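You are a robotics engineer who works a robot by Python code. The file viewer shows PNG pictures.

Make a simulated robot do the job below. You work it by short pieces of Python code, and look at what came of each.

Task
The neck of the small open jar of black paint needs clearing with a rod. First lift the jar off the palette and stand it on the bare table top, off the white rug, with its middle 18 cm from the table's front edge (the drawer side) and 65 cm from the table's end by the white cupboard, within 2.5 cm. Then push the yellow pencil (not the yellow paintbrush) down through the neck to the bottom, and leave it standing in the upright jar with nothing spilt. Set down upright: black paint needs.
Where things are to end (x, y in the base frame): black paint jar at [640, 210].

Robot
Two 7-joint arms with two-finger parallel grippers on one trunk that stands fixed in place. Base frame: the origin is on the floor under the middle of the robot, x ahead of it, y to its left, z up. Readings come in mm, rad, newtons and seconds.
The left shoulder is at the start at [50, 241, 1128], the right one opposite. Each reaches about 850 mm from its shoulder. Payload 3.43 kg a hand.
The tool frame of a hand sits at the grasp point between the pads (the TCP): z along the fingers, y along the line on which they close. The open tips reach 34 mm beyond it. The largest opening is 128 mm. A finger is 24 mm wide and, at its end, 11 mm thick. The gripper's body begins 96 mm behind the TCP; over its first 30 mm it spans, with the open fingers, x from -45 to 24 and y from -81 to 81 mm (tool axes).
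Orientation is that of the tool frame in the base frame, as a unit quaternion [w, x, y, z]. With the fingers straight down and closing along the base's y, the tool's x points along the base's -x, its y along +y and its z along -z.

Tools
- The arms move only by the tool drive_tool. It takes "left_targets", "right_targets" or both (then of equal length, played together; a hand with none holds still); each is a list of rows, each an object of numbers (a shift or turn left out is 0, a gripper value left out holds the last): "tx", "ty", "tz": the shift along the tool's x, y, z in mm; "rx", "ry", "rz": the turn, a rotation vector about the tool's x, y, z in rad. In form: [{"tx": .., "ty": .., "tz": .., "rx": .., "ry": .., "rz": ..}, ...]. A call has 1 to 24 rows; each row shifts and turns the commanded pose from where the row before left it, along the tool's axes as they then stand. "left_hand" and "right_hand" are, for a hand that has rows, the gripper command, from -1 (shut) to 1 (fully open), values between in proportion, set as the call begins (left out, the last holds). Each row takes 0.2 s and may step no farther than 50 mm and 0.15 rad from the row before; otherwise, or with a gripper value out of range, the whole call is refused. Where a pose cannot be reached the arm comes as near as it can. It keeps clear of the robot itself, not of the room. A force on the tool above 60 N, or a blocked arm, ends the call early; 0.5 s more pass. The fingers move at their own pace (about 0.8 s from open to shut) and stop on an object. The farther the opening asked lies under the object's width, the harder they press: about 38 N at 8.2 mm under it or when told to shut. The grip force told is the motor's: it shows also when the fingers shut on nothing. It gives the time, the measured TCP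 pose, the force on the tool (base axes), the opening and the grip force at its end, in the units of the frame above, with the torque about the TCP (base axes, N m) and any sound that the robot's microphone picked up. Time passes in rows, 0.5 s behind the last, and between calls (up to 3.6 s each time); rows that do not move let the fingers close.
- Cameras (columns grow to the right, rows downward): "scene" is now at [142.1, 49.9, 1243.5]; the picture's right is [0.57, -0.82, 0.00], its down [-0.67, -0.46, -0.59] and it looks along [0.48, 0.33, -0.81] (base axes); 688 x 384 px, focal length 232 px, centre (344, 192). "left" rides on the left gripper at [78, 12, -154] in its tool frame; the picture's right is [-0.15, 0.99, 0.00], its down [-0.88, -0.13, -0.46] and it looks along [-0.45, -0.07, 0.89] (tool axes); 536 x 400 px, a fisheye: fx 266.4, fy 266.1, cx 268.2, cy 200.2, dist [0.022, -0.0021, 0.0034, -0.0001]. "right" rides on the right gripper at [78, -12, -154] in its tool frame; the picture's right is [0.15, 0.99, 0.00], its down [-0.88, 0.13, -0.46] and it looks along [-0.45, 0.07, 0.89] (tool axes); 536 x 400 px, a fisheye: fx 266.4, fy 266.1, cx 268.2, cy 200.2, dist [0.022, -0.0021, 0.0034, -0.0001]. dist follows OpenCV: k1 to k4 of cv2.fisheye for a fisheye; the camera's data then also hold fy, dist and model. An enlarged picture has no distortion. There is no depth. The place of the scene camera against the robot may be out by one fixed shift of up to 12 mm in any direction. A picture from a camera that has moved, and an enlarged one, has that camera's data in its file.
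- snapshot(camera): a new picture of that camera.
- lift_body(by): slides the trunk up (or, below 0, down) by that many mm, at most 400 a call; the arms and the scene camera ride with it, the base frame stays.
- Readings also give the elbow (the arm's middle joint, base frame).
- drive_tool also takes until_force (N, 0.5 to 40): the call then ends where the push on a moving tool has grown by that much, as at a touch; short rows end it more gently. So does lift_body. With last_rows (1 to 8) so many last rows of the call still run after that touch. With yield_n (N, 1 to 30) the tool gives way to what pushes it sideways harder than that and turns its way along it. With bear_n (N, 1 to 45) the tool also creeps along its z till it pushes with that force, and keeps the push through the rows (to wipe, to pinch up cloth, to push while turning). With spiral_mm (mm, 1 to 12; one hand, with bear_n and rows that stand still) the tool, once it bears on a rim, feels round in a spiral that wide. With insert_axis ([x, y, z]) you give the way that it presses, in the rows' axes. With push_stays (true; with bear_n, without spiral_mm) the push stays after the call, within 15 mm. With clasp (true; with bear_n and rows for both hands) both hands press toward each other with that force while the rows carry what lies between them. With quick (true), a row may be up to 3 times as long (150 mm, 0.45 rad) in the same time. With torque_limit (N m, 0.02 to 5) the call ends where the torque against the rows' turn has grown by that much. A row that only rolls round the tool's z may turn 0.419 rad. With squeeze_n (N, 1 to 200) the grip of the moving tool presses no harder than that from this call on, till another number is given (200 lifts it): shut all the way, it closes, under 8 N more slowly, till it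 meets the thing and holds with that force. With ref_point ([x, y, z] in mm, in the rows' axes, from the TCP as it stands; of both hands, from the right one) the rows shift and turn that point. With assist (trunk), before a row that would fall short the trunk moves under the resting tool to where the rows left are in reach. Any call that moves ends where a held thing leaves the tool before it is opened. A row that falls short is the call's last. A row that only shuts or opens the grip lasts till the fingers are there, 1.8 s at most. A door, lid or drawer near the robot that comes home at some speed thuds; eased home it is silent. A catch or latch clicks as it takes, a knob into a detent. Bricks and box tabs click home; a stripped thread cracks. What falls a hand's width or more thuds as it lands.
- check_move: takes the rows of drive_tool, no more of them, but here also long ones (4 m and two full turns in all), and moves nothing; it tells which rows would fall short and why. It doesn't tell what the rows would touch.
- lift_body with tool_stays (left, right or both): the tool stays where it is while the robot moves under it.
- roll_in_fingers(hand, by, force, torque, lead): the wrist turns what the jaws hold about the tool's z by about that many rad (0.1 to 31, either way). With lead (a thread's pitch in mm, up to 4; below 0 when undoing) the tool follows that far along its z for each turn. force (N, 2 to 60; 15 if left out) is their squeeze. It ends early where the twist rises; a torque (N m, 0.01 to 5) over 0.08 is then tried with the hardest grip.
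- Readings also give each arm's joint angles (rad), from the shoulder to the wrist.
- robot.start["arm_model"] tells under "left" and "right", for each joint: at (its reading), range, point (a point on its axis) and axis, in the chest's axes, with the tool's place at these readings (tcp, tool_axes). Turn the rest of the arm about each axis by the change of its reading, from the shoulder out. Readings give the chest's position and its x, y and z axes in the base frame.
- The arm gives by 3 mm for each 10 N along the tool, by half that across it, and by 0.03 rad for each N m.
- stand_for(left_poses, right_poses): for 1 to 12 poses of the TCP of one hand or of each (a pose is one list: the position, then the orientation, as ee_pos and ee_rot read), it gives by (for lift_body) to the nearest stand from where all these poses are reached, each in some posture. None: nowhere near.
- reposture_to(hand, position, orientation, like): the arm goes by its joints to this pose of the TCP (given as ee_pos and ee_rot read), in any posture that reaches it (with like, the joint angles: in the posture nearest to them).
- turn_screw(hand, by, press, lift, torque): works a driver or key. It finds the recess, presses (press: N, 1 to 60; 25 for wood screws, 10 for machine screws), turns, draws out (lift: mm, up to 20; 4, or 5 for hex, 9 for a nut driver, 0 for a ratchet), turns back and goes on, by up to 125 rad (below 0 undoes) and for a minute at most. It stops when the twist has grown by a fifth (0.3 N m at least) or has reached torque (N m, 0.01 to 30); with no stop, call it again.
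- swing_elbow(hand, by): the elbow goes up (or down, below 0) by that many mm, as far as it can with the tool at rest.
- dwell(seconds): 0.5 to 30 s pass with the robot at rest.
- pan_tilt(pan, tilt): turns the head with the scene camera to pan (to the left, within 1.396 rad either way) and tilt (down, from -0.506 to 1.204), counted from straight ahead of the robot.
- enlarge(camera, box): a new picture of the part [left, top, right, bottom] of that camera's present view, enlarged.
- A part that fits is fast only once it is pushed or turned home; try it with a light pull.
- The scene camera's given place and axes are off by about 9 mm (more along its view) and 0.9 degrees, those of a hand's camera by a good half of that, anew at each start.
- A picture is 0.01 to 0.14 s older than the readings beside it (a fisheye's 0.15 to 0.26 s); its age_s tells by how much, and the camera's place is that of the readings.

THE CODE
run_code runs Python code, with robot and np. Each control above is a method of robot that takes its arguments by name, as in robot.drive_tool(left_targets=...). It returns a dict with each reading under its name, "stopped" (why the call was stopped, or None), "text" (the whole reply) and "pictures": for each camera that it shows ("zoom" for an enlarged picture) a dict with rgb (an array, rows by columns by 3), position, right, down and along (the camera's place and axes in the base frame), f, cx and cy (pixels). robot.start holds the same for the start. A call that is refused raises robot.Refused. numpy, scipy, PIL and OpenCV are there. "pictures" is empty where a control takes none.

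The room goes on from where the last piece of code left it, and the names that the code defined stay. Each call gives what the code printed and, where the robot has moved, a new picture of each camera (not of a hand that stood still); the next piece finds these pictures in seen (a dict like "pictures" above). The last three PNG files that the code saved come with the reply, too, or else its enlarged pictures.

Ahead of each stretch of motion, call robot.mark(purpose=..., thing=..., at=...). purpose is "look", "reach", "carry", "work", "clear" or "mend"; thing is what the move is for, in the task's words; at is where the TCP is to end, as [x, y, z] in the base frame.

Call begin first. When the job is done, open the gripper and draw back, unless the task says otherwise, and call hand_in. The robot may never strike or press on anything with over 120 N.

Request:
begin()

```text
The code runs in /workdir/runs/start0.
clock: 0.0
left_ee_pos: [318.7, 361.7, 1089.9]
left_ee_rot: [0.0, 0.0, 1.0, 0.0]
left_ft_force: [-0.3, 0.3, -0.4]
left_torque: [-0.02, 0.01, -0.02]
left_opening: 128.1
left_grip_force: 0.1
left_joint angles: [0.079, 2.105, 0.312, 2.033, 2.222, -1.646, 0.555]
left_elbow: [56.6, 502.9, 1291.3]
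right_ee_pos: [371.4, 7.2, 1128.0]
right_ee_rot: [0.0, 0.0, 1.0, 0.0]
right_ft_force: [-0.1, 0.9, -0.1]
right_torque: [0.0, 0.04, 0.01]
right_opening: 127.9
right_grip_force: 0.1
right_joint angles: [2.026, 0.169, -1.349, 1.517, -1.119, 1.868, -1.674]
right_elbow: [327.7, -275.8, 1269.0]
trunk travel left (down, up): [-299.0, 102.0]
chest position: [0.3, 0.1, 1127.3]
chest axes: [[1.0, 0.0004, 0.0], [-0.0004, 1.0, 0.0], [0.0, 0.0, 1.0]]
head pan, tilt: [0.604, 0.944]
at 0 s; pictures: scene, right, left
```

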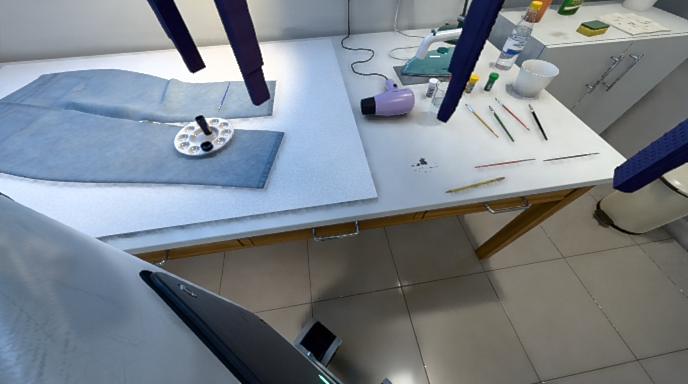

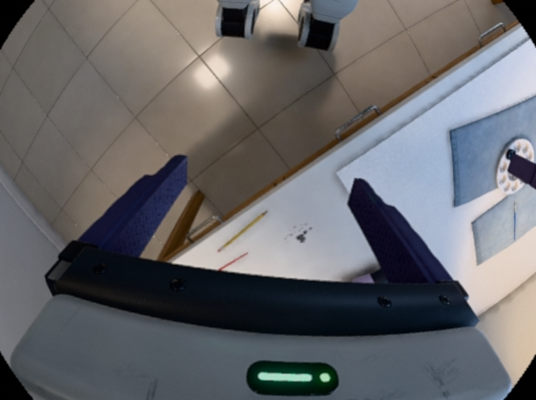

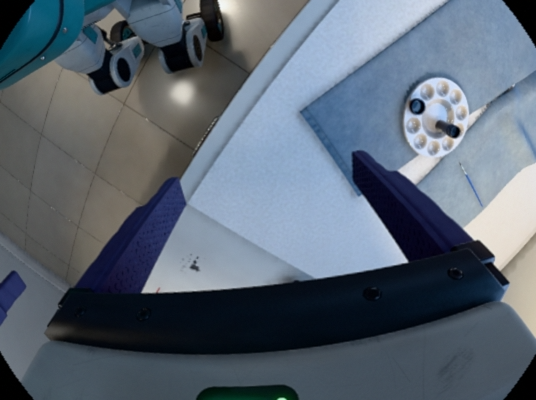

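```python
from PIL import Image
print(robot.start.keys())
for k,v in robot.start['pictures'].items():
    print(k,{a:b for a,b in v.items() if a!='rgb'})
print(robot.start['arm_model'])
z1=robot.enlarge(camera='scene',box=[160,100,260,170])
z2=robot.enlarge(camera='scene',box=[400,110,620,220])
z3=robot.enlarge(camera='left',box=[390,65,490,165])
print(z1['text'])
for z in (z1,z2,z3):
    print({a:(b if a!='rgb' else b.shape) for a,b in z['pictures']['zoom'].items()})
```

```text
dict_keys(['stopped', 'text', 'clock', 'left_ee_pos', 'left_ee_rot', 'left_ft_force', 'left_torque', 'left_opening', 'left_grip_force', 'left_joint angles', 'left_elbow', 'right_ee_pos', 'right_ee_rot', 'right_ft_force', 'right_torque', 'right_opening', 'right_grip_force', 'right_joint angles', 'right_elbow', 'trunk travel left (down, up)', 'chest position', 'chest axes', 'head pan, tilt', 'pictures', 'arm_model'])
scene {'position': array([ 142.1,   49.9, 1243.5]), 'right': array([ 0.5687, -0.8226,  0.    ]), 'down': array([-0.6661, -0.4605, -0.5868]), 'along': array([ 0.4826,  0.3337, -0.8098]), 'f': 232.1, 'cx': 344.0, 'cy': 192.0, 'age_s': 0.05}
right {'position': array([ 296.7,   -5. , 1282.4]), 'right': array([-0.147 ,  0.9891,  0.0016]), 'down': array([0.8802, 0.1301, 0.4565]), 'along': array([ 0.4513,  0.0685, -0.8897]), 'f': 266.4, 'cx': 268.2, 'cy': 200.2, 'fy': 266.1, 'dist': array([ 0.022 , -0.0021,  0.0034, -0.0001]), 'model': 'fisheye', 'age_s': 0.213}
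left {'position': array([ 243.2,  374.3, 1244.2]), 'right': array([0.1446, 0.9895, 0.0012]), 'down': array([ 0.8806, -0.1293,  0.4559]), 'along': array([ 0.4513, -0.0648, -0.8901]), 'f': 266.4, 'cx': 268.2, 'cy': 200.2, 'fy': 266.1, 'dist': array([ 0.022 , -0.0021,  0.0034, -0.0001]), 'model': 'fisheye', 'age_s': 0.17}
{'left': {'at': [0.07837, 2.10434, 0.31172, 2.03348, 2.22163, -1.64637, 0.55449], 'range': [[-1.15192, 2.96706], [-0.40143, 2.56563], [-2.56563, 2.56563], [0.03491, 2.51327], [-2.86234, 2.86234], [-2.00713, 2.00713], [-3.00197, 3.00197]], 'point': [[50.0, 176.8, 0.0], [50.0, 241.2, 0.0], [46.3, 321.2, 47.1], [56.2, 505.0, 163.9], [145.3, 468.7, 183.3], [318.3, 361.8, 198.8], [318.4, 361.8, 143.8]], 'axis': [[0.0, -1.0, 0.0], [0.9969, 0.0, 0.0782], [0.0398, -0.861, -0.507], [0.3699, 0.484, -0.793], [-0.8484, 0.5239, -0.0759], [-0.5254, -0.8509, -0.0003], [-0.0006, 0.0, 1.0]], 'slides': [False, False, False, False, False, False, False], 'tcp': [318.5, 361.8, -37.2], 'tool_axes': [[-1.0, -0.0013, -0.0006], [-0.0013, 1.0, 0.0], [0.0006, 0.0, -1.0]]}, 'right': {'at': [2.0265, 0.16842, -1.34879, 1.51652, -1.11806, 1.86715, -1.67377], 'range': [[-1.15192, 2.96706], [-0.40143, 2.56563], [-2.56563, 2.56563], [0.03491, 2.51327], [-2.86234, 2.86234], [-2.00713, 2.00713], [-3.00197, 3.00197]], 'point': [[50.0, -176.7, 0.0], [50.0, -241.1, 0.0], [132.3, -256.7, 40.3], [325.4, -273.9, 139.9], [352.5, -187.0, 176.4], [372.4, 7.1, 236.1], [372.4, 7.1, 181.1]], 'axis': [[0.0, -1.0, 0.0], [0.44, 0.0, -0.898], [0.8853, -0.1677, 0.4338], [-0.4624, -0.2171, 0.8597], [0.0978, 0.9512, 0.2928], [-0.9947, 0.1024, -0.0003], [0.0004, 0.0008, -1.0]], 'slides': [False, False, False, False, False, False, False], 'tcp': [372.5, 7.3, 0.1], 'tool_axes': [[-1.0, -0.0003, -0.0004], [-0.0003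, 1.0, 0.0008], [0.0004, 0.0008, -1.0]]}}
5.49 times; it has an f, cx and cy of its own
{'position': array([ 142.1,   49.9, 1243.5]), 'right': array([ 0.5687, -0.8226,  0.    ]), 'down': array([-0.6661, -0.4605, -0.5868]), 'along': array([ 0.4826,  0.3337, -0.8098]), 'f': 1273.4, 'cx': 1079.1, 'cy': 504.7, 'age_s': 0.05, 'rgb': (384, 688, 3)}
{'position': array([ 142.1,   49.9, 1243.5]), 'right': array([ 0.5687, -0.8226,  0.    ]), 'down': array([-0.6661, -0.4605, -0.5868]), 'along': array([ 0.4826,  0.3337, -0.8098]), 'f': 725.9, 'cx': -175.1, 'cy': 276.4, 'age_s': 0.05, 'rgb': (384, 688, 3)}
{'position': array([ 243.2,  374.3, 1244.2]), 'right': array([0.1446, 0.9895, 0.0012]), 'down': array([ 0.8806, -0.1293,  0.4559]), 'along': array([ 0.4513, -0.0648, -0.8901]), 'f': 750.0, 'cx': -369.6, 'cy': 597.5, 'age_s': 0.17, 'rgb': (536, 536, 3)}
at 0 s; pictures: 002_zoom.png, 003_zoom.png, 004_zoom.png
```

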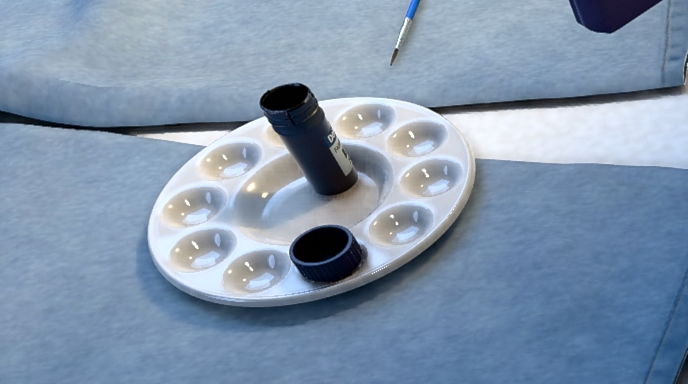

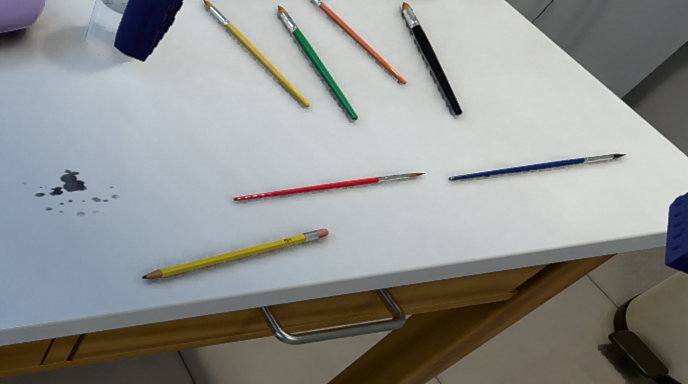

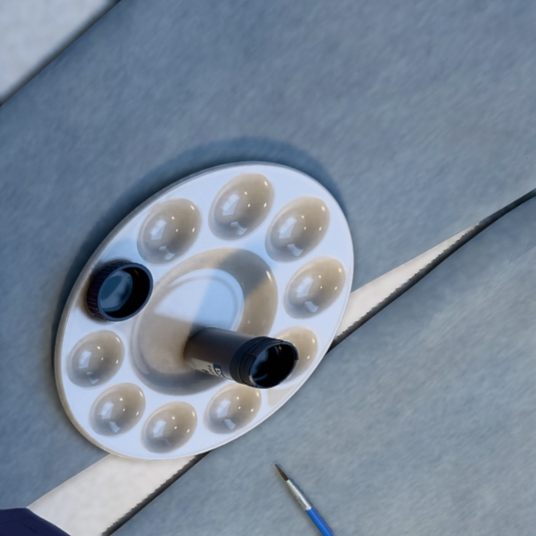

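```python
import cv2
from scipy.spatial.transform import Rotation as Rot
np.set_printoptions(precision=3,suppress=True)
def ray(p,u,v):
    if p.get('model')=='fisheye':
        K=np.array([[p['f'],0,p['cx']],[0,p['fy'],p['cy']],[0,0,1.]])
        x,y=cv2.fisheye.undistortPoints(np.array([[[u,v]]],float),K,np.array(p['dist'],float))[0,0]
    else:
        x=(u-p['cx'])/p['f']; y=(v-p['cy'])/p.get('fy',p['f'])
    d=np.array(p['right'])*x+np.array(p['down'])*y+np.array(p['along'])
    return np.array(p['position'],float), d/np.linalg.norm(d)
def onz(p,u,v,z):
    o,d=ray(p,u,v); return o+d*(z-o[2])/d[2]
def tri(*obs):
    A=np.zeros((3,3));b=np.zeros(3);R=[]
    for p,u,v in obs:
        o,d=ray(p,u,v);M=np.eye(3)-np.outer(d,d);A+=M;b+=M@o;R.append((o,M))
    X=np.linalg.solve(A,b)
    return X,[round(float(np.linalg.norm(M@(X-o))),1) for o,M in R]
def proj(p,X):
    d=np.array(X,float)-p['position']
    c=np.array([d@p['right'],d@p['down'],d@p['along']])
    if p.get('model')=='fisheye':
        K=np.array([[p['f'],0,p['cx']],[0,p['fy'],p['cy']],[0,0,1.]])
        return cv2.fisheye.distortPoints((c[:2]/c[2]).reshape(1,1,2),K,np.array(p['dist'],float))[0,0]
    return np.array([p['cx']+p['f']*c[0]/c[2],p['cy']+p['f']*c[1]/c[2]])
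def Z(cam,box): return robot.enlarge(camera=cam,box=[int(b) for b in box])['pictures']['zoom']
S0=robot.start['pictures']
sj=z1['pictures']['zoom']; sp=z2['pictures']['zoom']; lj=z3['pictures']['zoom']
print('jar top',tri((sj,285,97),(lj,274,364)))
print('cap top',tri((sj,321,244),(lj,124,291)))
print('brush tip',tri((sj,391,65),(lj,276,464)))
print('rug corner',tri((S0['scene'],377,197),(S0['left'],187,203),(S0['right'],336,173)))
rp=Z('right',[205,185,325,280])
ls=Z('left',[150,180,260,300])
sp2=Z('scene',[400,140,515,205])
```

```text
jar top (array([363.395, 699.097, 837.586]), [1.5, 1.5])
cap top (array([320.462, 636.263, 803.024]), [0.8, 0.8])
brush tip (array([444.14 , 756.085, 786.172]), [3.1, 3.1])
rug corner (array([471.26 , 169.877, 758.397]), [5.1, 2.2, 4.6])
at 0 s; pictures: 005_zoom.png, 006_zoom.png, 007_zoom.png
```

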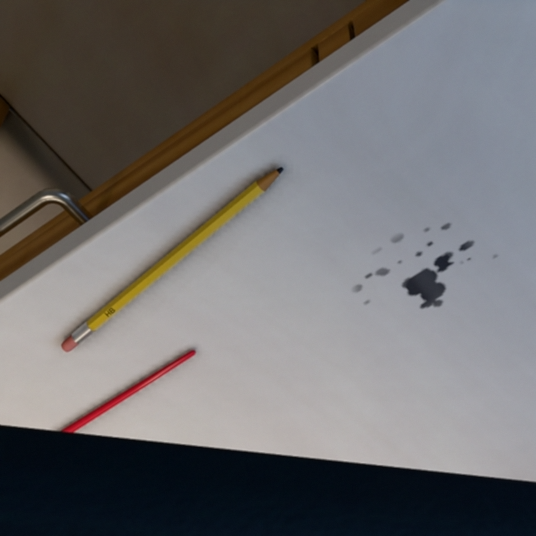

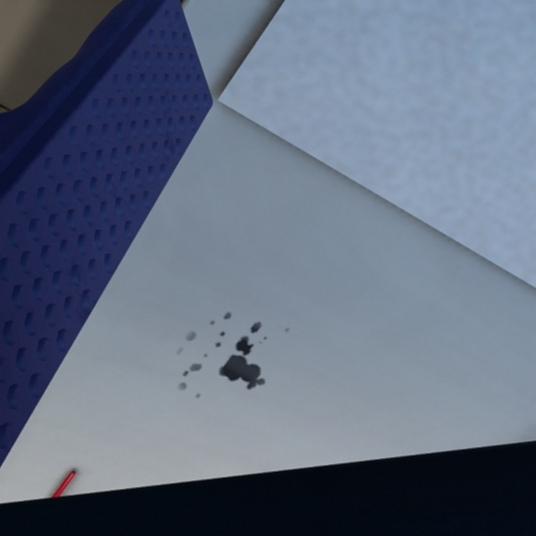

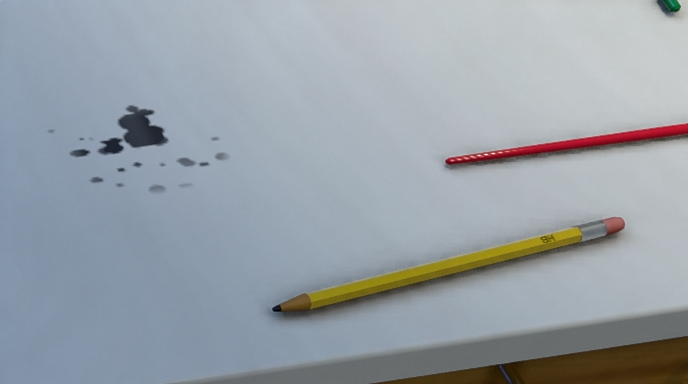

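```python
pts={'s1':((96,180),(446,226),(227,315)),'s2':((79,153),(466,245),(256,327)),'s3':((157,189),(397,238),(191,336)),'s4':((222,156),(357,288),(183,386)),'s5':((51,131),(495,256),(287,330)),'red':((447,161),(195,351),(74,471))}
for k,(a,b,c) in pts.items():
    print(k,tri((sp2,*a),(rp,*b),(ls,*c)),'RL',tri((rp,*b),(ls,*c)),'SL',tri((sp2,*a),(ls,*c)),'SR',tri((sp2,*a),(rp,*b)))
print('tip',tri((sp2,272,310),(rp,283,168)))
print('eraser',tri((sp2,624,222),(rp,63,349)))
for z in (750,760,770):
    print(z,'tip',onz(sp2,272,310,z),onz(rp,283,168,z),'er',onz(sp2,624,222,z),onz(rp,63,349,z))
e1=Z('scene',[540,100,688,200])
e2=Z('scene',[330,40,500,150])
e3=Z('scene',[420,0,600,110])
```

```text
s1 (array([613.645, 131.816, 751.544]), [2.6, 3.2, 0.6]) RL (array([612.465, 132.917, 755.098]), [1.5, 1.5]) SL (array([614.416, 130.356, 748.759]), [0.7, 0.7]) SR (array([619.786, 133.754, 743.784]), [2.6, 2.6])
s2 (array([624.9  , 145.784, 751.149]), [2.3, 2.7, 0.5]) RL (array([623.754, 146.741, 754.279]), [1.3, 1.3]) SL (array([625.869, 144.499, 748.491]), [0.6, 0.6]) SR (array([629.757, 147.44 , 745.178]), [2.3, 2.3])
s3 (array([625.643, 106.313, 751.059]), [3.2, 3.5, 0.5]) RL (array([624.029, 107.942, 755.331]), [1.4, 1.4]) SL (array([627.434, 104.254, 747.218]), [0.9, 0.9]) SR (array([631.035, 107.66 , 744.224]), [3.2, 3.2])
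s4 (array([662.292,  89.757, 751.215]), [3.6, 3.8, 0.2]) RL (array([659.926,  92.067, 755.67 ]), [1.3, 1.3]) SL (array([666.063,  86.867, 745.812]), [0.4, 0.4]) SR (array([663.688,  90.008, 749.745]), [3.7, 3.7])
s5 (array([629.497, 163.203, 751.694]), [2.2, 2.7, 0.5]) RL (array([628.292, 164.142, 754.606]), [1.3, 1.3]) SL (array([630.722, 161.961, 748.864]), [0.4, 0.4]) SR (array([633.191, 164.566, 747.4  ]), [2.3, 2.3])
red (array([717.73 ,   2.049, 753.992]), [5.8, 5.6, 0.3]) RL (array([713.21 ,   6.917, 760.526]), [1.4, 1.4]) SL (array([726.1  ,  -4.372, 744.784]), [0.3, 0.3]) SR (array([714.025,   2.077, 757.904]), [5.7, 5.7])
tip (array([598.636,  37.366, 738.472]), [4.2, 4.2])
eraser (array([723.456, -74.633, 757.415]), [7.1, 7.1])
750 tip [585.976  33.919 750.   ] [594.123  40.329 750.   ] er [728.023 -82.746 750.   ] [733.272 -69.206 750.   ]
760 tip [576.981  34.243 760.   ] [588.537  39.478 760.   ] er [716.15  -80.058 760.   ] [725.072 -68.    760.   ]
770 tip [567.987  34.567 770.   ] [582.95   38.626 770.   ] er [704.277 -77.371 770.   ] [716.871 -66.794 770.   ]
at 0 s; pictures: 008_zoom.png, 009_zoom.png, 010_zoom.png
```

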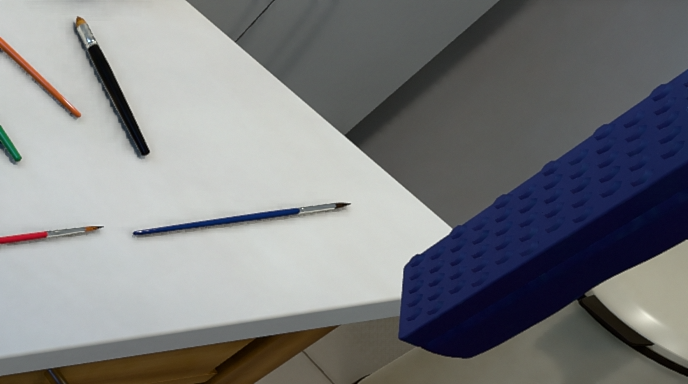

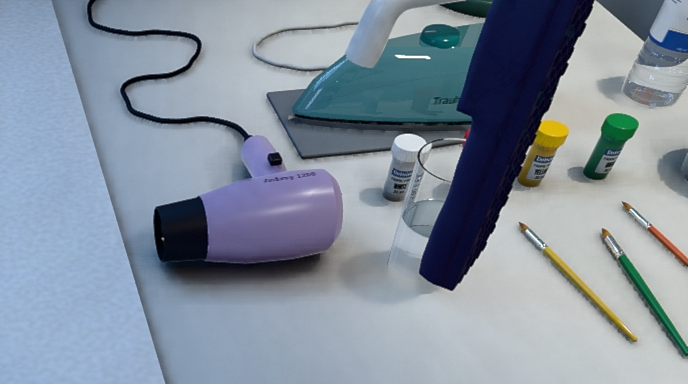

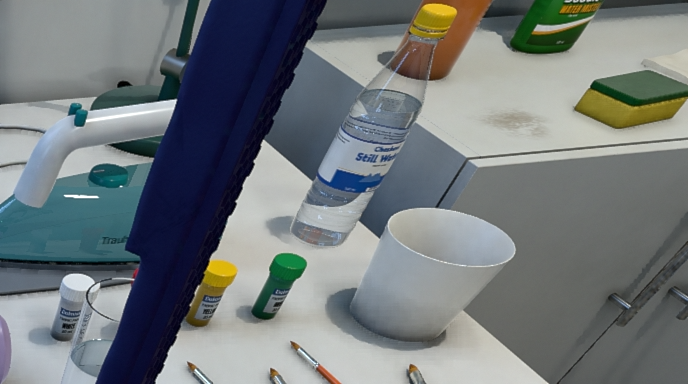

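```python
ZT=751
sc=S0['scene']
A=onz(sp,0,329,ZT);B=onz(sp,660,233,ZT);C=onz(e1,400,299,ZT);D=onz(sc,130,251,ZT)
print('front',D,A,B,C)
print('front R',onz(rp,0,299,ZT),onz(rp,440,4,ZT))
E=onz(e1,187,0,ZT);F=onz(e1,450,228,ZT)
print('end',E,F)
def dist(P,A,B):
    d=(B-A)[:2];d/=np.linalg.norm(d);v=np.array(P[:2])-A[:2];return d[0]*v[1]-d[1]*v[0],np.degrees(np.arctan2(d[1],d[0]))
T=np.array([640,210,ZT])
print(dist(T,A,B),dist(T,onz(rp,0,299,ZT),onz(rp,440,4,ZT)),dist(T,E,F))
G=onz(sc,377,197,758);H=onz(sc,331,39,758)
print('rug',G,H,dist(T,G,H))
print('target px',proj(sc,T))
print('dryer',onz(e2,160,262,ZT+15),onz(e2,330,250,ZT+25),'glass',onz(e2,420,280,ZT))
print('jar base',tri((sj,336,178),(lj,202,350)), onz(sj,336,178,772),onz(lj,202,350,772))
print('palette',[onz(sj,u,v,785) for u,v in((148,230),(475,170),(260,306),(350,98))])
j2=Z('scene',[178,110,228,158])
j3=Z('left',[420,105,470,155])
j4=Z('right',[480,125,536,205])
```

```text
front [ 33.698 550.682 751.   ] [472.34  108.785 751.   ] [ 890.133 -322.067  751.   ] [ 894.296 -326.46   751.   ]
front R [ 701.923 -106.743  751.   ] [489.326 103.849 751.   ]
end [1225.476 -155.295  751.   ] [1000.159 -357.053  751.   ]
(np.float64(190.82390356081797), np.float64(-45.88161600029324)) (np.float64(-181.4513021941952), np.float64(135.27132057075616)) (np.float64(-662.7005937165268), np.float64(-138.15736175345165))
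rug [466.247 171.991 758.   ] [1163.459  834.234  758.   ] (np.float64(-92.1027366235538), np.float64(43.526518464153824))
target px [394.76  152.997]
dryer [722.786 376.993 766.   ] [818.326 246.979 776.   ] glass [860.037 165.36  751.   ]
jar base (array([363.733, 696.147, 786.559]), [1.3, 1.3]) [372.127 716.383 772.   ] [366.245 706.774 772.   ]
palette [array([283.34 , 744.157, 785.   ]), array([413.386, 640.875, 785.   ]), array([283.006, 646.574, 785.   ]), array([414.468, 751.045, 785.   ])]
at 0 s; pictures: 011_zoom.png, 012_zoom.png, 013_zoom.png
```

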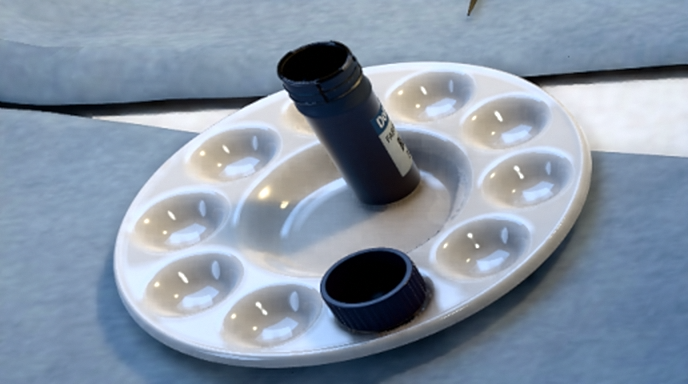

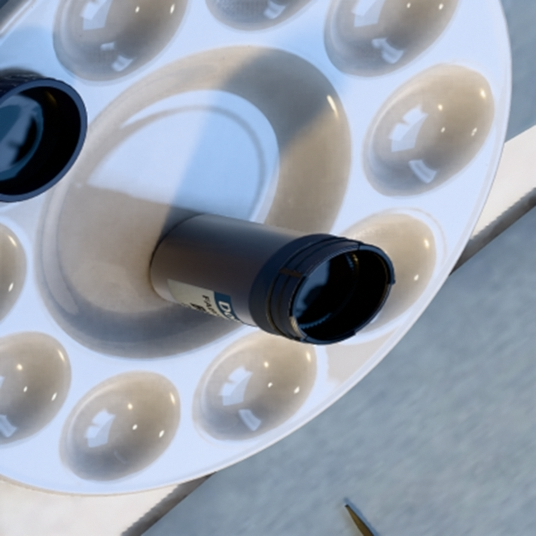

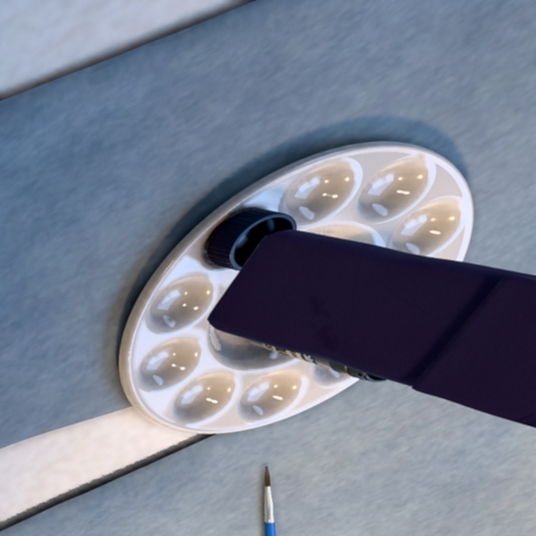

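```python
print('brush tip',tri((sj,391,65),(lj,276,464),(j4,267,465)),tri((lj,276,464),(j4,267,465)),tri((sj,391,65),(j4,267,465)))
print('cap',tri((sj,321,244),(lj,124,291),(j4,263,242)),tri((lj,124,291),(j4,263,242)))
print('jar top',tri((j2,315,62),(j3,342,294)))
AM=robot.start['arm_model']
def fk(h,q,chest=np.array([0.3,0.1,1127.3])):
    m=AM[h];R=np.eye(3);t=np.zeros(3);P=[]
    for i in range(7):
        p=np.array(m['point'][i]);a=np.array(m['axis'][i]);a=a/np.linalg.norm(a)
        P.append(R@p+t+chest)
        Ri=Rot.from_rotvec(a*(q[i]-m['at'][i])).as_matrix()
        t=R@(p-Ri@p)+t;R=R@Ri
    return R@np.array(m['tcp'])+t+chest,R@np.array(m['tool_axes']).T,P
def Rq(q): return Rot.from_quat([q[1],q[2],q[3],q[0]]).as_matrix()
def qR(R):
    x,y,z,w=Rot.from_matrix(R).as_quat();return [float(w),float(x),float(y),float(z)]
R0=np.diag([-1.,1,-1])
def Rt(az,t): # fingers lean t deg from straight down toward azimuth az; camera on the under side (t>0)
    return Rot.from_euler('z',az,degrees=True).as_matrix()@Rot.from_euler('y',-t,degrees=True).as_matrix()@R0
def Ri(az,a): return Rt(az+180,-a)  # camera on top
print(Rt(0,25),Ri(0,65))
def track(h,q,poses,chest=np.array([0.3,0.1,1127.3]),n=25):
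    q=np.array(q,float);lo,hi=np.array(AM[h]['range']).T
    p0,Ra,_=fk(h,q,chest)
    for p1,Rb in poses:
        rv=Rot.from_matrix(Rb@Ra.T).as_rotvec();worst=0
        for s in np.linspace(0,1,n+1)[1:]:
            p=p0+(np.array(p1)-p0)*s;R=Rot.from_rotvec(rv*s).as_matrix()@Ra
            def err(q):
                a,b,_=fk(h,q,chest);return np.r_[(p-a)/300,Rot.from_matrix(R@b.T).as_rotvec()]
            for it in range(5):
                e=err(q);J=np.array([(e-err(q+1e-4*np.eye(7)[i]))/1e-4 for i in range(7)]).T
                Jp=J.T@np.linalg.inv(J@J.T+1e-4*np.eye(6))
                g=-((q-(lo+hi)/2)/((hi-lo)/2))**5*0.05
                q=np.clip(q+Jp@e+(np.eye(7)-Jp@J)@g,lo,hi)
            worst=max(worst,np.linalg.norm(err(q)))
        P=fk(h,q,chest)[2]
        print(h,np.array(p1),'q',q.round(2),'elb',P[3].round(),'wr',P[5].round(),'err',round(worst,3),'rot',round(np.degrees(np.linalg.norm(rv))))
        p0,Ra=np.array(p1,float),Rb
    return q
ql=robot.start['left_joint angles'];qr=robot.start['right_joint angles']
q=track('left',ql,[([330,688,910],Rt(20,25)),([358,698,832],Rt(20,25)),([634,212,800],Rt(-20,25)),([625,13,786],Rt(-38,25))])
for az in (60,45,20):
    track('left',q,[([620,40,900],Rt(-38,10)),([620,190,950],Ri(az,65)),([620,190,890],Ri(az,65))])
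for dz in (0,-80):
    ch=np.array([0.3,0.1,1127.3+dz])
    q=track('right',qr,[([625,13,786],Rt(-38,30)),([600,20,900],Rt(-38,15)),([620,190,950],Ri(45,60)),([620,190,890],Ri(45,60))],ch)
f1=Z('left',[130,140,230,240]);f2=Z('left',[320,120,420,220]);f3=Z('scene',[170,40,290,115])
```

```text
brush tip (array([448.606, 764.275, 776.317]), [4.8, 3.3, 3.8]) (array([451.087, 775.458, 764.011]), [0.5, 0.5]) (array([445.69 , 749.403, 785.976]), [3.7, 3.7])
cap (array([323.769, 643.33 , 791.964]), [4.5, 2.1, 4.4]) (array([324.652, 649.667, 781.481]), [1.2, 1.2])
jar top (array([363.78 , 699.301, 837.084]), [1.4, 1.4])
[[-0.906  0.     0.423]
 [ 0.     1.     0.   ]
 [-0.423  0.    -0.906]] [[ 0.423 -0.     0.906]
 [-0.    -1.    -0.   ]
 [ 0.906  0.    -0.423]]
left [330 688 910] q [ 0.93  1.98 -1.23  1.61  1.81 -0.88 -0.01] elb [ -30.  534. 1196.] wr [ 236.  654. 1124.] err 0.0 rot 32
left [358 698 832] q [ 0.95  1.8  -1.38  1.46  1.77 -0.73 -0.01] elb [  11.  548. 1160.] wr [ 264.  664. 1046.] err 0.0 rot 0
left [634 212 800] q [ 1.14  0.64 -1.24  1.34  1.09 -1.14  0.33] elb [ 289.  411. 1025.] wr [ 540.  246. 1014.] err 0.0 rot 40
left [625  13 786] q [ 1.18  0.21 -1.31  1.12  1.06 -1.12  0.21] elb [ 336.  288. 1014.] wr [ 546.   74. 1000.] err 0.0 rot 18
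left [620  40 900] q [ 1.48  0.12 -1.34  0.91  1.34 -1.51  0.11] elb [ 359.  259. 1103.] wr [ 588.   65. 1132.] err 0.0 rot 15
left [620 190 950] q [ 1.71  0.05 -2.07  1.2   0.96 -1.83 -0.96] elb [ 359.  238. 1161.] wr [ 513.    5. 1050.] err 0.0 rot 106
left [620 190 890] q [ 1.53  0.04 -2.    1.12  0.79 -1.83 -0.96] elb [ 360.  236. 1106.] wr [513.   5. 990.] err 0.0 rot 0
left [620  40 900] q [ 1.48  0.12 -1.34  0.91  1.34 -1.51  0.11] elb [ 359.  259. 1103.] wr [ 588.   65. 1132.] err 0.0 rot 15
left [620 190 950] q [ 1.78  0.19 -2.1   1.51  0.84 -1.71 -0.97] elb [ 353.  284. 1180.] wr [ 469.   39. 1050.] err 0.0 rot 117
left [620 190 890] q [ 1.54  0.22 -1.98  1.44  0.61 -1.75 -1.  ] elb [ 356.  291. 1110.] wr [469.  39. 990.] err 0.0 rot 0
left [620  40 900] q [ 1.48  0.12 -1.34  0.91  1.34 -1.51  0.11] elb [ 359.  259. 1103.] wr [ 588.   65. 1132.] err 0.0 rot 15
left [620 190 950] q [ 1.78  0.5  -2.08  1.86  0.5  -1.45 -1.14] elb [ 327.  374. 1176.] wr [ 419.  117. 1050.] err 0.0 rot 135
left [620 190 890] q [ 1.36  0.56 -1.75  1.79  0.19 -1.52 -1.33] elb [ 317.  389. 1066.] wr [419. 117. 990.] err 0.0 rot 0
right [625  13 786] q [ 1.42 -0.33 -1.96  0.55 -1.9   1.3  -1.44] elb [ 333. -123. 1075.] wr [532.  86. 990.] err 0.0 rot 48
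right [600  20 900] q [ 1.62 -0.18 -1.69  0.73 -1.71  1.52 -1.56] elb [ 352. -166. 1140.] wr [ 552.   58. 1128.] err 0.0 rot 15
right [620 190 950] q [ 1.39  0.03 -1.5   1.26 -2.4   0.67  0.75] elb [ 356. -230. 1071.] wr [ 475.   46. 1068.] err 0.0 rot 117
right [620 190 890] q [ 1.29  0.01 -1.56  1.2  -2.52  0.58  0.82] elb [ 349. -225. 1042.] wr [ 475.   46. 1008.] err 0.0 rot 0
right [625  13 786] q [ 1.61 -0.27 -1.95  0.72 -1.79  1.4  -1.43] elb [ 345. -142. 1051.] wr [532.  86. 990.] err 0.0 rot 48
right [600  20 900] q [ 1.77 -0.2  -1.69  0.67 -1.59  1.62 -1.62] elb [ 344. -159. 1105.] wr [ 552.   58. 1128.] err 0.0 rot 15
right [620 190 950] q [ 1.63  0.04 -1.58  1.28 -2.16  0.69  0.77] elb [ 360. -232. 1065.] wr [ 475.   46. 1068.] err 0.0 rot 117
right [620 190 890] q [ 1.52  0.03 -1.63  1.27 -2.32  0.63  0.85] elb [ 360. -231. 1030.] wr [ 475.   46. 1008.] err 0.0 rot 0
at 0 s; pictures: 014_zoom.png, 015_zoom.png, 016_zoom.png
```

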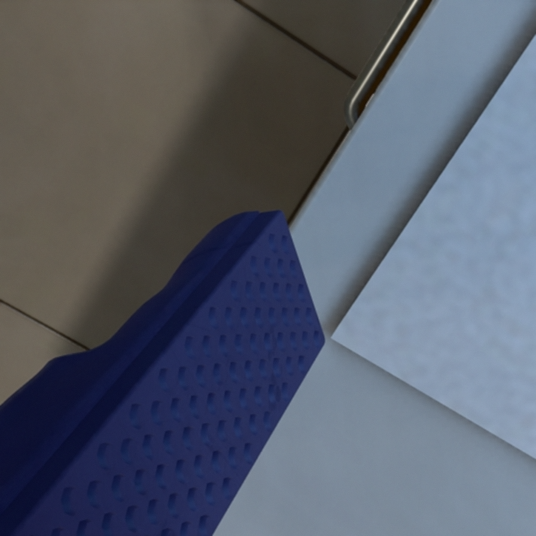

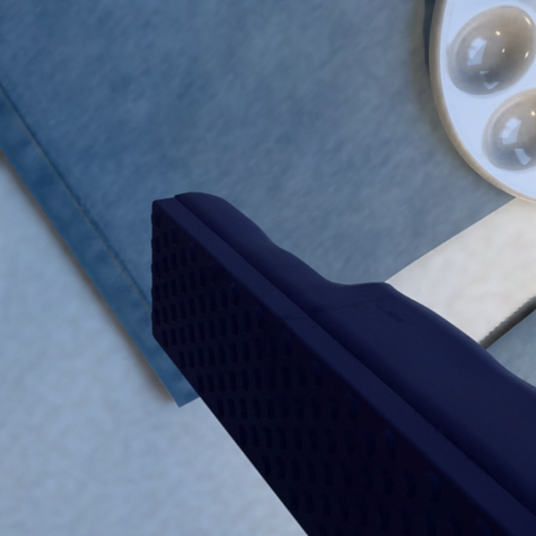

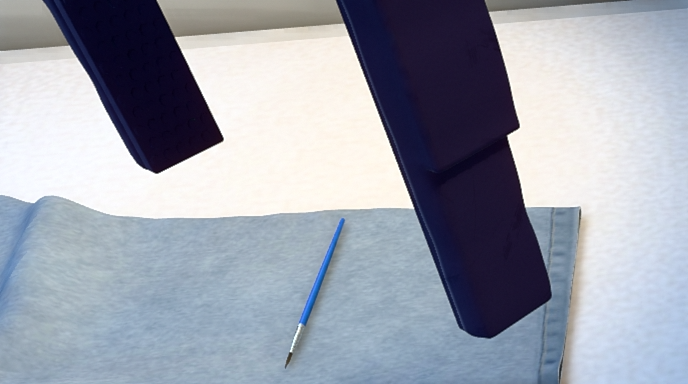

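```python
from scipy.spatial.transform import Slerp
from scipy.special import comb
ST=dict(robot.start)
def pose(h): return np.array(ST[h+'_ee_pos'],float),Rq(ST[h+'_ee_rot'])
def upd(r):
    ST.update({k:v for k,v in r.items() if k!='pictures'});return r
def curve(p0,Ra,ctrl,Rb,rspan=(0,1),N=400):
    P=np.array([p0]+[np.array(c,float) for c in ctrl]);n=len(P)-1
    s=np.linspace(0,1,N)
    X=sum(comb(n,i)*(s**i*(1-s)**(n-i))[:,None]*P[i] for i in range(n+1))
    u=np.clip((s-rspan[0])/(rspan[1]-rspan[0]),0,1)
    if rspan!=(0,1): u=0.5*u+0.5*(u*u*(3-2*u))
    rv=Rot.from_matrix(Rb@Ra.T).as_rotvec()
    return X,u,rv
def plan(h,ctrl,Rb=None,step=42,rstep=0.13,rspan=(0,1),n=None,start=None,ramp=2):
    p0,Ra=start if start else pose(h)
    if Rb is None:Rb=Ra
    X,u,rv=curve(p0,Ra,ctrl,Rb,rspan)
    c=np.r_[0,np.cumsum(np.maximum(np.linalg.norm(np.diff(X,axis=0),axis=1)/step,np.diff(u)*np.linalg.norm(rv)/rstep)+1e-9)]
    if n is None:n=int(np.ceil(c[-1]+ramp))
    w=np.array([min(1,(i+1)/(ramp+1),(n-i)/(ramp+1)) for i in range(n)])
    cs=np.cumsum(w)/w.sum()*c[-1]
    out=[]
    for v in cs:
        p=np.array([np.interp(v,c,X[:,k]) for k in range(3)]);out.append((p,Rot.from_rotvec(rv*np.interp(v,c,u)).as_matrix()@Ra))
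    return out
def rows(h,poses,start=None):
    p,R=start if start else pose(h);out=[]
    for p1,R1 in poses:
        t=R.T@(p1-p);r=Rot.from_matrix(R.T@R1).as_rotvec()
        out.append(dict(zip(('tx','ty','tz','rx','ry','rz'),[float(x) for x in np.r_[t,r]])));p,R=p1,R1
    return out
def drive(h,poses,grip=None,**kw):
    a={h+'_targets':rows(h,poses)}
    if grip is not None:a[h+'_hand']=grip
    r=upd(robot.drive_tool(**a,**kw));print(r['text']);return r
def chk(h,poses): print(robot.check_move(**{h+'_targets':rows(h,poses)})['text'])
def G(mm): return mm/64-1
def tag(p,h):
    p=dict(p);p['hand']=h;p['tcp'],p['R']=pose(h);return p
for nm in ('lj','ls','j3','f1','f2'): globals()[nm]=tag(globals()[nm],'left')
for nm in ('rp','j4'): globals()[nm]=tag(globals()[nm],'right')
p,R=pose('left')
for f,y in ((f1,-64),(f2,64)): print([proj(f,p+R@np.array([x,y,34])) for x in (12,-12)])
print([proj(f3,p+R@np.array([x,y,34])) for x in (12,-12) for y in (64,-64)])
chk('left',[(np.array([325,694,915.]),Rt(20,25)),(np.array([360,705,822.]),Rt(20,25)),(np.array([360,705,880.]),Rt(20,25)),(np.array([634,212,850.]),Rt(-25,25)),(np.array([634,212,798.]),Rt(-25,25))])
chk('right',[(np.array([595,36,850.]),Rt(-38,32)),(np.array([620,17,786.]),Rt(-38,32)),(np.array([600,20,880.]),Rt(-38,25)),(np.array([620,190,950.]),Ri(45,58)),(np.array([620,190,890.]),Ri(45,58))])
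g1=tag(Z('right',[130,120,230,220]),'right');g2=tag(Z('right',[310,140,410,240]),'right')
```

```text
[array([303.354, 198.541]), array([344.641, 328.289])]
[array([131.428, 200.788]), array([132.071, 333.52 ])]
[array([209.704, 203.163]), array([510.528, 348.024]), array([276.321, 169.662]), array([575.183, 304.977])]
every row is in reach
right hand would fall short: row 2 (row 2: the arm would meet the robot's body; short by 12.0 mm and 0.0 rad; another posture of the arm reaches the last pose; with assist the robot looks for a place from which the rows are in reach)
at 0 s; pictures: scene, 019_zoom.png, 020_zoom.png
```

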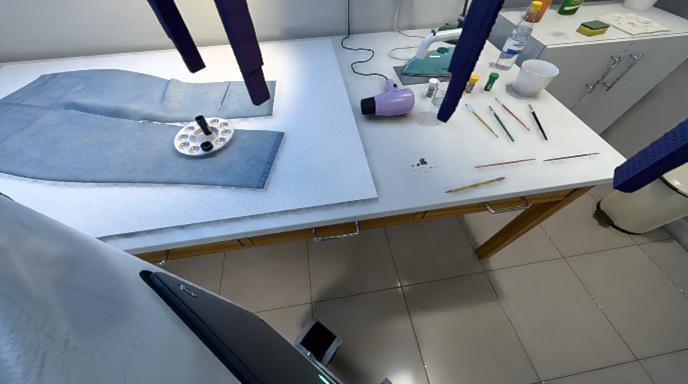

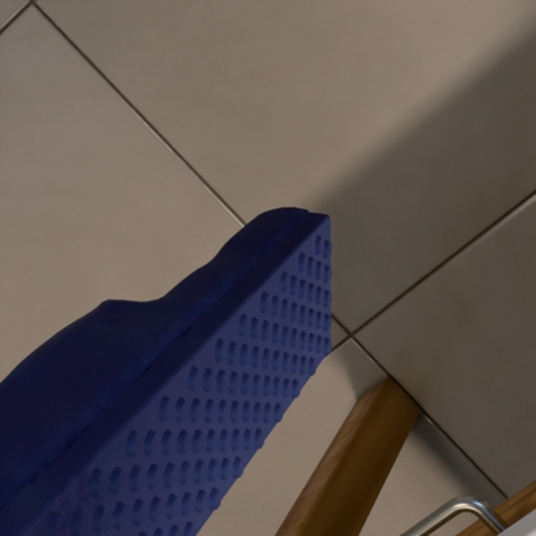

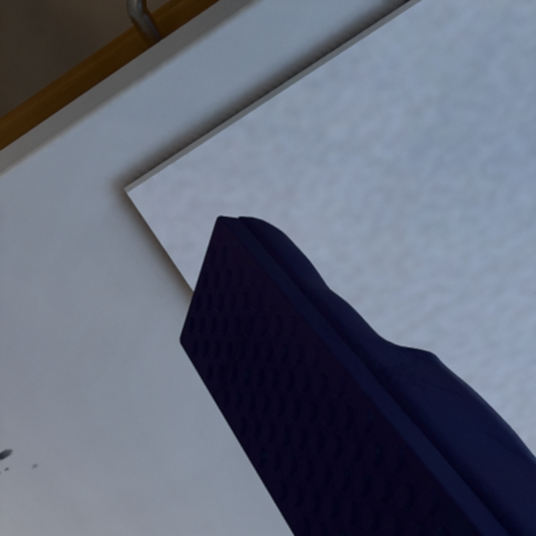

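```python
a=np.array
base=[(a([325,694,915.]),Rt(20,25)),(a([360,705,822.]),Rt(20,25)),(a([360,705,880.]),Rt(20,25)),(a([634,212,850.]),Rt(-25,25)),(a([634,212,798.]),Rt(-25,25)),(a([600,225,880.]),Rt(-25,25))]
for t,az in ((25,50),(25,30),(35,45),(35,25),(40,20)):
    print(t,az,end=' ')
    chk('left',base+[(a([595,36,850.]),Rt(-38,t)),(a([620,17,786.]),Rt(-38,t)),(a([610,30,880.]),Rt(-38,t-5)),(a([620,190,950.]),Ri(az,90-t)),(a([620,190,890.]),Ri(az,90-t))])
for t in (20,25,30):
    R=Rt(-38,t)
    for g in (a([628,11,757.]),a([643,-1,757.])):
        tcp=g-R[:,2]*34
        print('R',t,g,end=' ');chk('right',[(tcp-R[:,2]*60,R),(tcp,R)])
        print(robot.stand_for(right_poses=[list(tcp)+qR(R),[620,190,950]+qR(Ri(45,90-t))])['text'])
```

```text
25 50 every row is in reach
25 30 every row is in reach
35 45 every row is in reach
35 25 every row is in reach
40 20 every row is in reach
R 20 [628.  11. 757.] right hand would fall short: row 2 (row 2: the arm would meet the robot's body; short by 15.0 mm and 0.0 rad; the last pose is in reach with the trunk moved by -50.0 mm; with assist the robot looks for a place from which the rows are in reach)
by: None
R 20 [643.  -1. 757.] right hand would fall short: row 2 (row 2: the arm would meet the robot's body; short by 29.0 mm and 0.0 rad; the last pose is in reach with the trunk moved by -50.0 mm; with assist the robot looks for a place from which the rows are in reach)
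by: None
R 25 [628.  11. 757.] right hand would fall short: row 2 (row 2: the arm would meet the robot's body; short by 15.0 mm and 0.0 rad; the last pose is in reach with the trunk moved by -50.0 mm; with assist the robot looks for a place from which the rows are in reach)
by: None
R 25 [643.  -1. 757.] right hand would fall short: row 2 (row 2: the arm would meet the robot's body; short by 20.0 mm and 0.0 rad; the last pose is in reach with the trunk moved by -50.0 mm; with assist the robot looks for a place from which the rows are in reach)
by: None
R 30 [628.  11. 757.] right hand would fall short: row 2 (row 2: the arm would meet the robot's body; short by 10.0 mm and 0.0 rad; the last pose is in reach with the trunk moved by -50.0 mm; with assist the robot looks for a place from which the rows are in reach)
by: -100.0
R 30 [643.  -1. 757.] right hand would fall short: row 2 (row 2: the arm would meet the robot's body; short by 28.0 mm and 0.0 rad; the last pose is in reach with the trunk moved by -50.0 mm; with assist the robot looks for a place from which the rows are in reach)
by: None
at 0 s; pictures: scene
```

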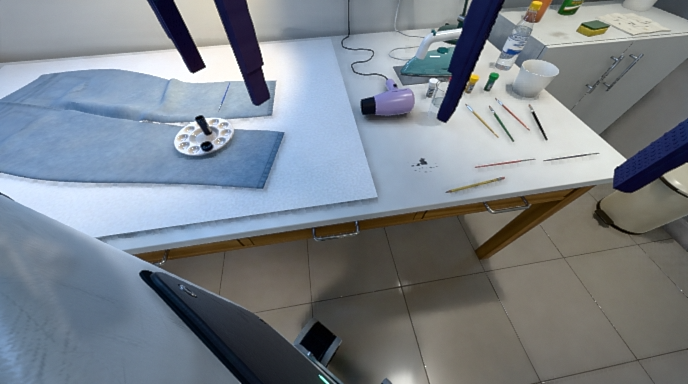

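```python
Rj=Rt(20,25)
pre=a([365,707,815.])-Rj[:,2]*95
robot.mark(purpose='reach',thing='black paint jar',at=[360,705,825])
P=plan('left',[a([310,640,1040.]),pre],Rj,rspan=(0,0.9))
print(len(P),pre)
r=drive('left',P,grip=G(60))
v1=tag(robot.snapshot(camera='left')['pictures']['left'],'left')
u,v=proj(v1,[365,707,800]);print(u,v)
k1=tag(Z('left',[u-110,v-110,u+110,v+110]),'left')
k2=tag(Z('left',[u-45,v-45,u+45,v+45]),'left')
k3=Z('scene',[130,60,270,170]);k3=tag(k3,'left');k3['hand']='scene'
```

```text
12 [327.273 693.268 901.099]
clock: 3.0
left_ee_pos: [326.6, 692.9, 904.1]
left_ee_rot: [0.212, -0.171, 0.961, 0.037]
left_ft_force: [0.1, -0.5, 0.2]
left_torque: [-0.01, 0.0, -0.01]
left_opening: 60.0
left_grip_force: 0.0
left_joint angles: [0.941, 1.969, -1.253, 1.585, 1.822, -0.866, -0.033]
left_elbow: [-30.6, 533.1, 1193.3]
right_ee_pos: [371.4, 7.1, 1128.0]
right_ee_rot: [0.0, 0.0, 1.0, 0.001]
right_ft_force: [0.0, 0.3, -0.7]
right_torque: [0.01, 0.0, -0.01]
right_opening: 127.9
right_grip_force: 0.1
right_joint angles: [2.026, 0.168, -1.349, 1.515, -1.117, 1.868, -1.674]
right_elbow: [322.8, -275.1, 1266.4]
left joints allow a turn about the tool's z of: [2.967, -3.665]
trunk travel left (down, up): [-299.0, 102.0]
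chest position: [0.3, -0.0, 1127.0]
chest axes: [[1.0, 0.0, 0.0], [0.0, 1.0, 0.0001], [0.0, -0.0001, 1.0]]
head pan, tilt: [0.604, 0.944]
265.4384629329954 144.14221745128378
at 3 s; pictures: scene, left, 042_zoom.png, 043_zoom.png, 044_zoom.png
```

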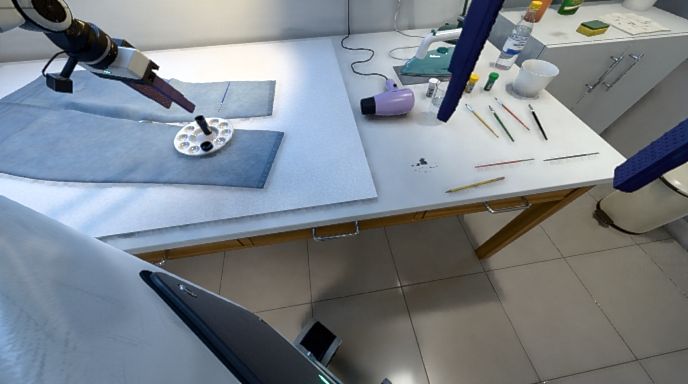

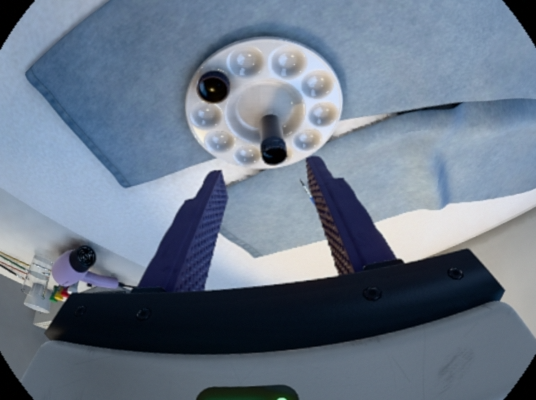

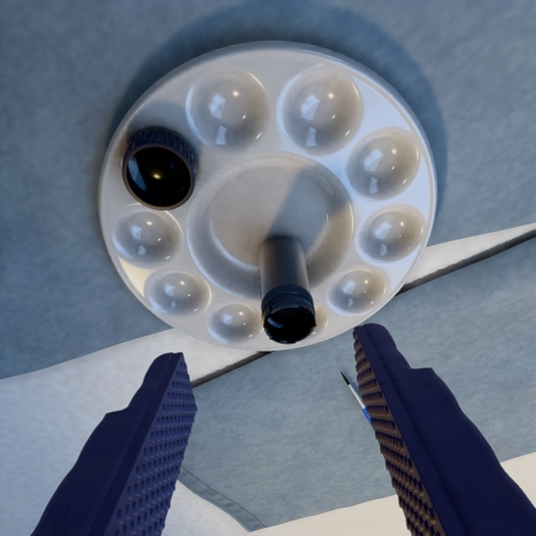

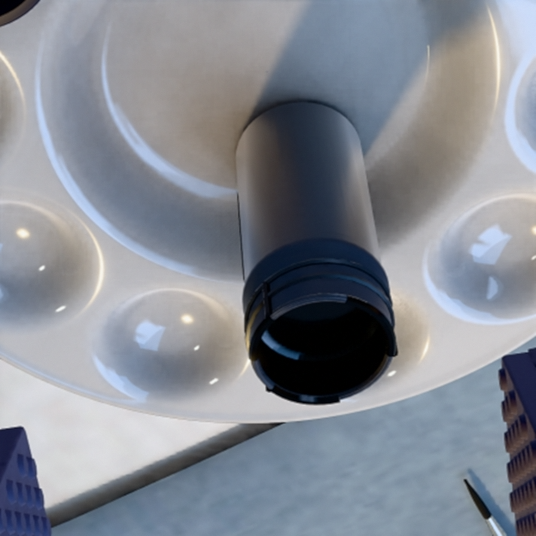

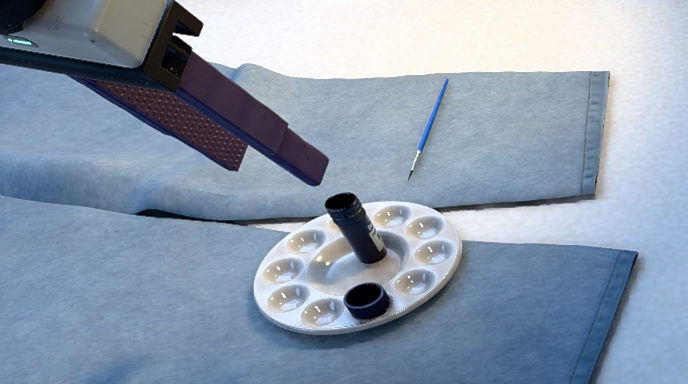

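```python
from scipy.optimize import least_squares
for nm in ('sj','sp','sp2','e1','e2','j2','f3'):
    globals()[nm]=dict(globals()[nm]);globals()[nm]['hand']='scene'
OBS={k:[(sp2,*x),(rp,*y),(ls,*z)] for k,(x,y,z) in pts.items()}
OBS.update(jar=[(j2,315,62),(j3,342,294),(k2,320,348)],cap=[(sj,321,244),(lj,124,291),(j4,263,242),(k1,158,176)],
 brush=[(sj,391,65),(lj,276,464),(j4,267,465),(k2,464,479),(f3,286,367)],tip=[(sp2,272,310),(rp,283,168)],eraser=[(sp2,624,222),(rp,63,349)],
 rug=[(ls,219,99),(g2,125,190),(f1,332,341)])
Ls=(f1['tcp'],f1['R']);Rs=(g1['tcp'],g1['R']);L1=(k1['tcp'],k1['R'])
# picture,u,v,hand pose,sign x,sign y,half opening
FO=[(f1,280,211,Ls,1,-1,64),(f1,325,340,Ls,-1,-1,64),(f2,154,201,Ls,1,1,64),(f2,153,335,Ls,-1,1,64),
(f3,157,173,Ls,1,1,64),(f3,223,141,Ls,-1,1,64),(f3,459,326,Ls,1,-1,64),
(k1,181,352,L1,1,-1,30),(k1,197,407,L1,-1,-1,30),(k1,353,327,L1,1,1,30),(k3,236,171,L1,1,1,30),
(g1,329,215,Rs,1,-1,64),(g1,331,351,Rs,-1,-1,64),(g2,219,216,Rs,1,1,64),(g2,180,341,Rs,-1,1,64),
(e1,403,268,Rs,-1,-1,64),(e1,399,339,Rs,1,-1,64),(e2,454,290,Rs,1,1,64)]
CAL={'left':np.zeros(6),'right':np.zeros(6),'scene':np.zeros(6)}
def cor(p,cal=None):
    c=(cal or CAL)[p['hand']];M=np.array([p['right'],p['down'],p['along']]).T
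    q=dict(p);q['position']=p['position']+M@c[:3];M2=M@Rot.from_rotvec(c[3:]).as_matrix()
    q['right'],q['down'],q['along']=M2.T;return q
def bundle(show=True):
    global FG
    names=list(OBS);X0=np.array([tri(*OBS[k])[0] for k in names])
    def un(x): return {'left':x[:6],'right':x[6:12],'scene':x[12:18]},x[18:21],x[21:].reshape(-1,3)
    def e(p,u,v,X,cal):
        q=cor(p,cal);d=X-q['position'];z=d@q['along'];return (proj(q,X)-[u,v])/q['f']*z/(0.3+np.linalg.norm(d)/1000)
    def res(x):
        cal,fg,X=un(x);r=[]
        for k,Xi in zip(names,X):
            for p,u,v in OBS[k]: r+=list(e(p,u,v,Xi,cal))
        for p,u,v,(t,R),sx,sy,ho in FO: r+=list(e(p,u,v,t+R@np.array([sx*(12+fg[0]),sy*(ho+fg[1]),34+fg[2]]),cal))
        for h,s in (('left',.6),('right',.6),('scene',1)): r+=list(cal[h][:3]/(7*s))+list(cal[h][3:]/(0.011*s))
        r+=list(fg/[1,2,0.7]);return np.array(r)
    s=least_squares(res,np.r_[np.zeros(21),X0.ravel()],loss='soft_l1',x_scale='jac')
    cal,FG,X=un(s.x);CAL.update(cal)
    sd=np.sqrt(np.diag(np.linalg.inv(s.jac.T@s.jac)))[21:].reshape(-1,3)
    if show:
        print(CAL,FG,'rms',np.sqrt((s.fun**2).mean()),'max',abs(s.fun).max())
        for k,Xi,d in zip(names,X,sd):print(k,Xi.round(1),d.round(1))
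    return dict(zip(names,X))
W=bundle()
c=cor(k2);top=W['jar']
print('rim dia',np.linalg.norm(onz(c,249,345,top[2])-onz(c,392,345,top[2])),'inner',np.linalg.norm(onz(c,256,345,top[2])-onz(c,386,345,top[2])))
for z in (760,765,770,775):
    l,r_,n_=onz(c,235,158,z),onz(c,361,145,z),onz(c,295,100,z);print(z,(l+r_)/2,np.linalg.norm(l-r_),n_, onz(cor(j2),385,181,z))
```

```text
{'left': array([-1.223, -0.736,  9.435,  0.002,  0.005,  0.003]), 'right': array([-0.157, -2.731,  1.201,  0.005, -0.006,  0.007]), 'scene': array([14.83 , -5.521, 14.491, -0.015, -0.016, -0.012])} [-0.351  0.393  0.003] rms 0.7838007354068804 max 4.261769138038021
s1 [617.4 131.7 739.5] [2.4 1.  2.6]
s2 [628.7 145.7 738.9] [2.4 1.  2.6]
s3 [629.4 106.1 739. ] [2.5 1.  2.6]
s4 [666.5  89.6 738.6] [2.7 1.  2.8]
s5 [633.4 163.2 739.3] [2.4 1.  2.6]
red [722.6   1.8 740.8] [3.2 1.2 3.1]
jar [371.6 716.9 809.8] [1.2 0.8 1.4]
cap [326.8 650.2 775.7] [1.  0.7 1.3]
brush [455.1 778.3 755.2] [1.4 1.2 1.5]
tip [592.8  36.2 740.7] [4.1 0.9 5.3]
eraser [729.  -75.1 744.5] [6.3 1.6 6.3]
rug [476.6 169.5 744.8] [1.9 0.9 2.2]
rim dia 24.90316448116423 inner 22.640492665929496
760 [366.35  715.289 760.   ] 24.243162920011383 [355.553 712.246 760.   ] [368.85  711.326 760.   ]
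765 [363.006 714.163 765.   ] 23.744182180400394 [352.431 711.183 765.   ] [366.664 704.313 765.   ]
770 [359.662 713.037 770.   ] 23.245201440789405 [349.309 710.119 770.   ] [364.478 697.3   770.   ]
775 [356.318 711.911 775.   ] 22.746220701178522 [346.187 709.056 775.   ] [362.292 690.287 775.   ]
at 3 s; pictures: none, as the robot has not moved
```

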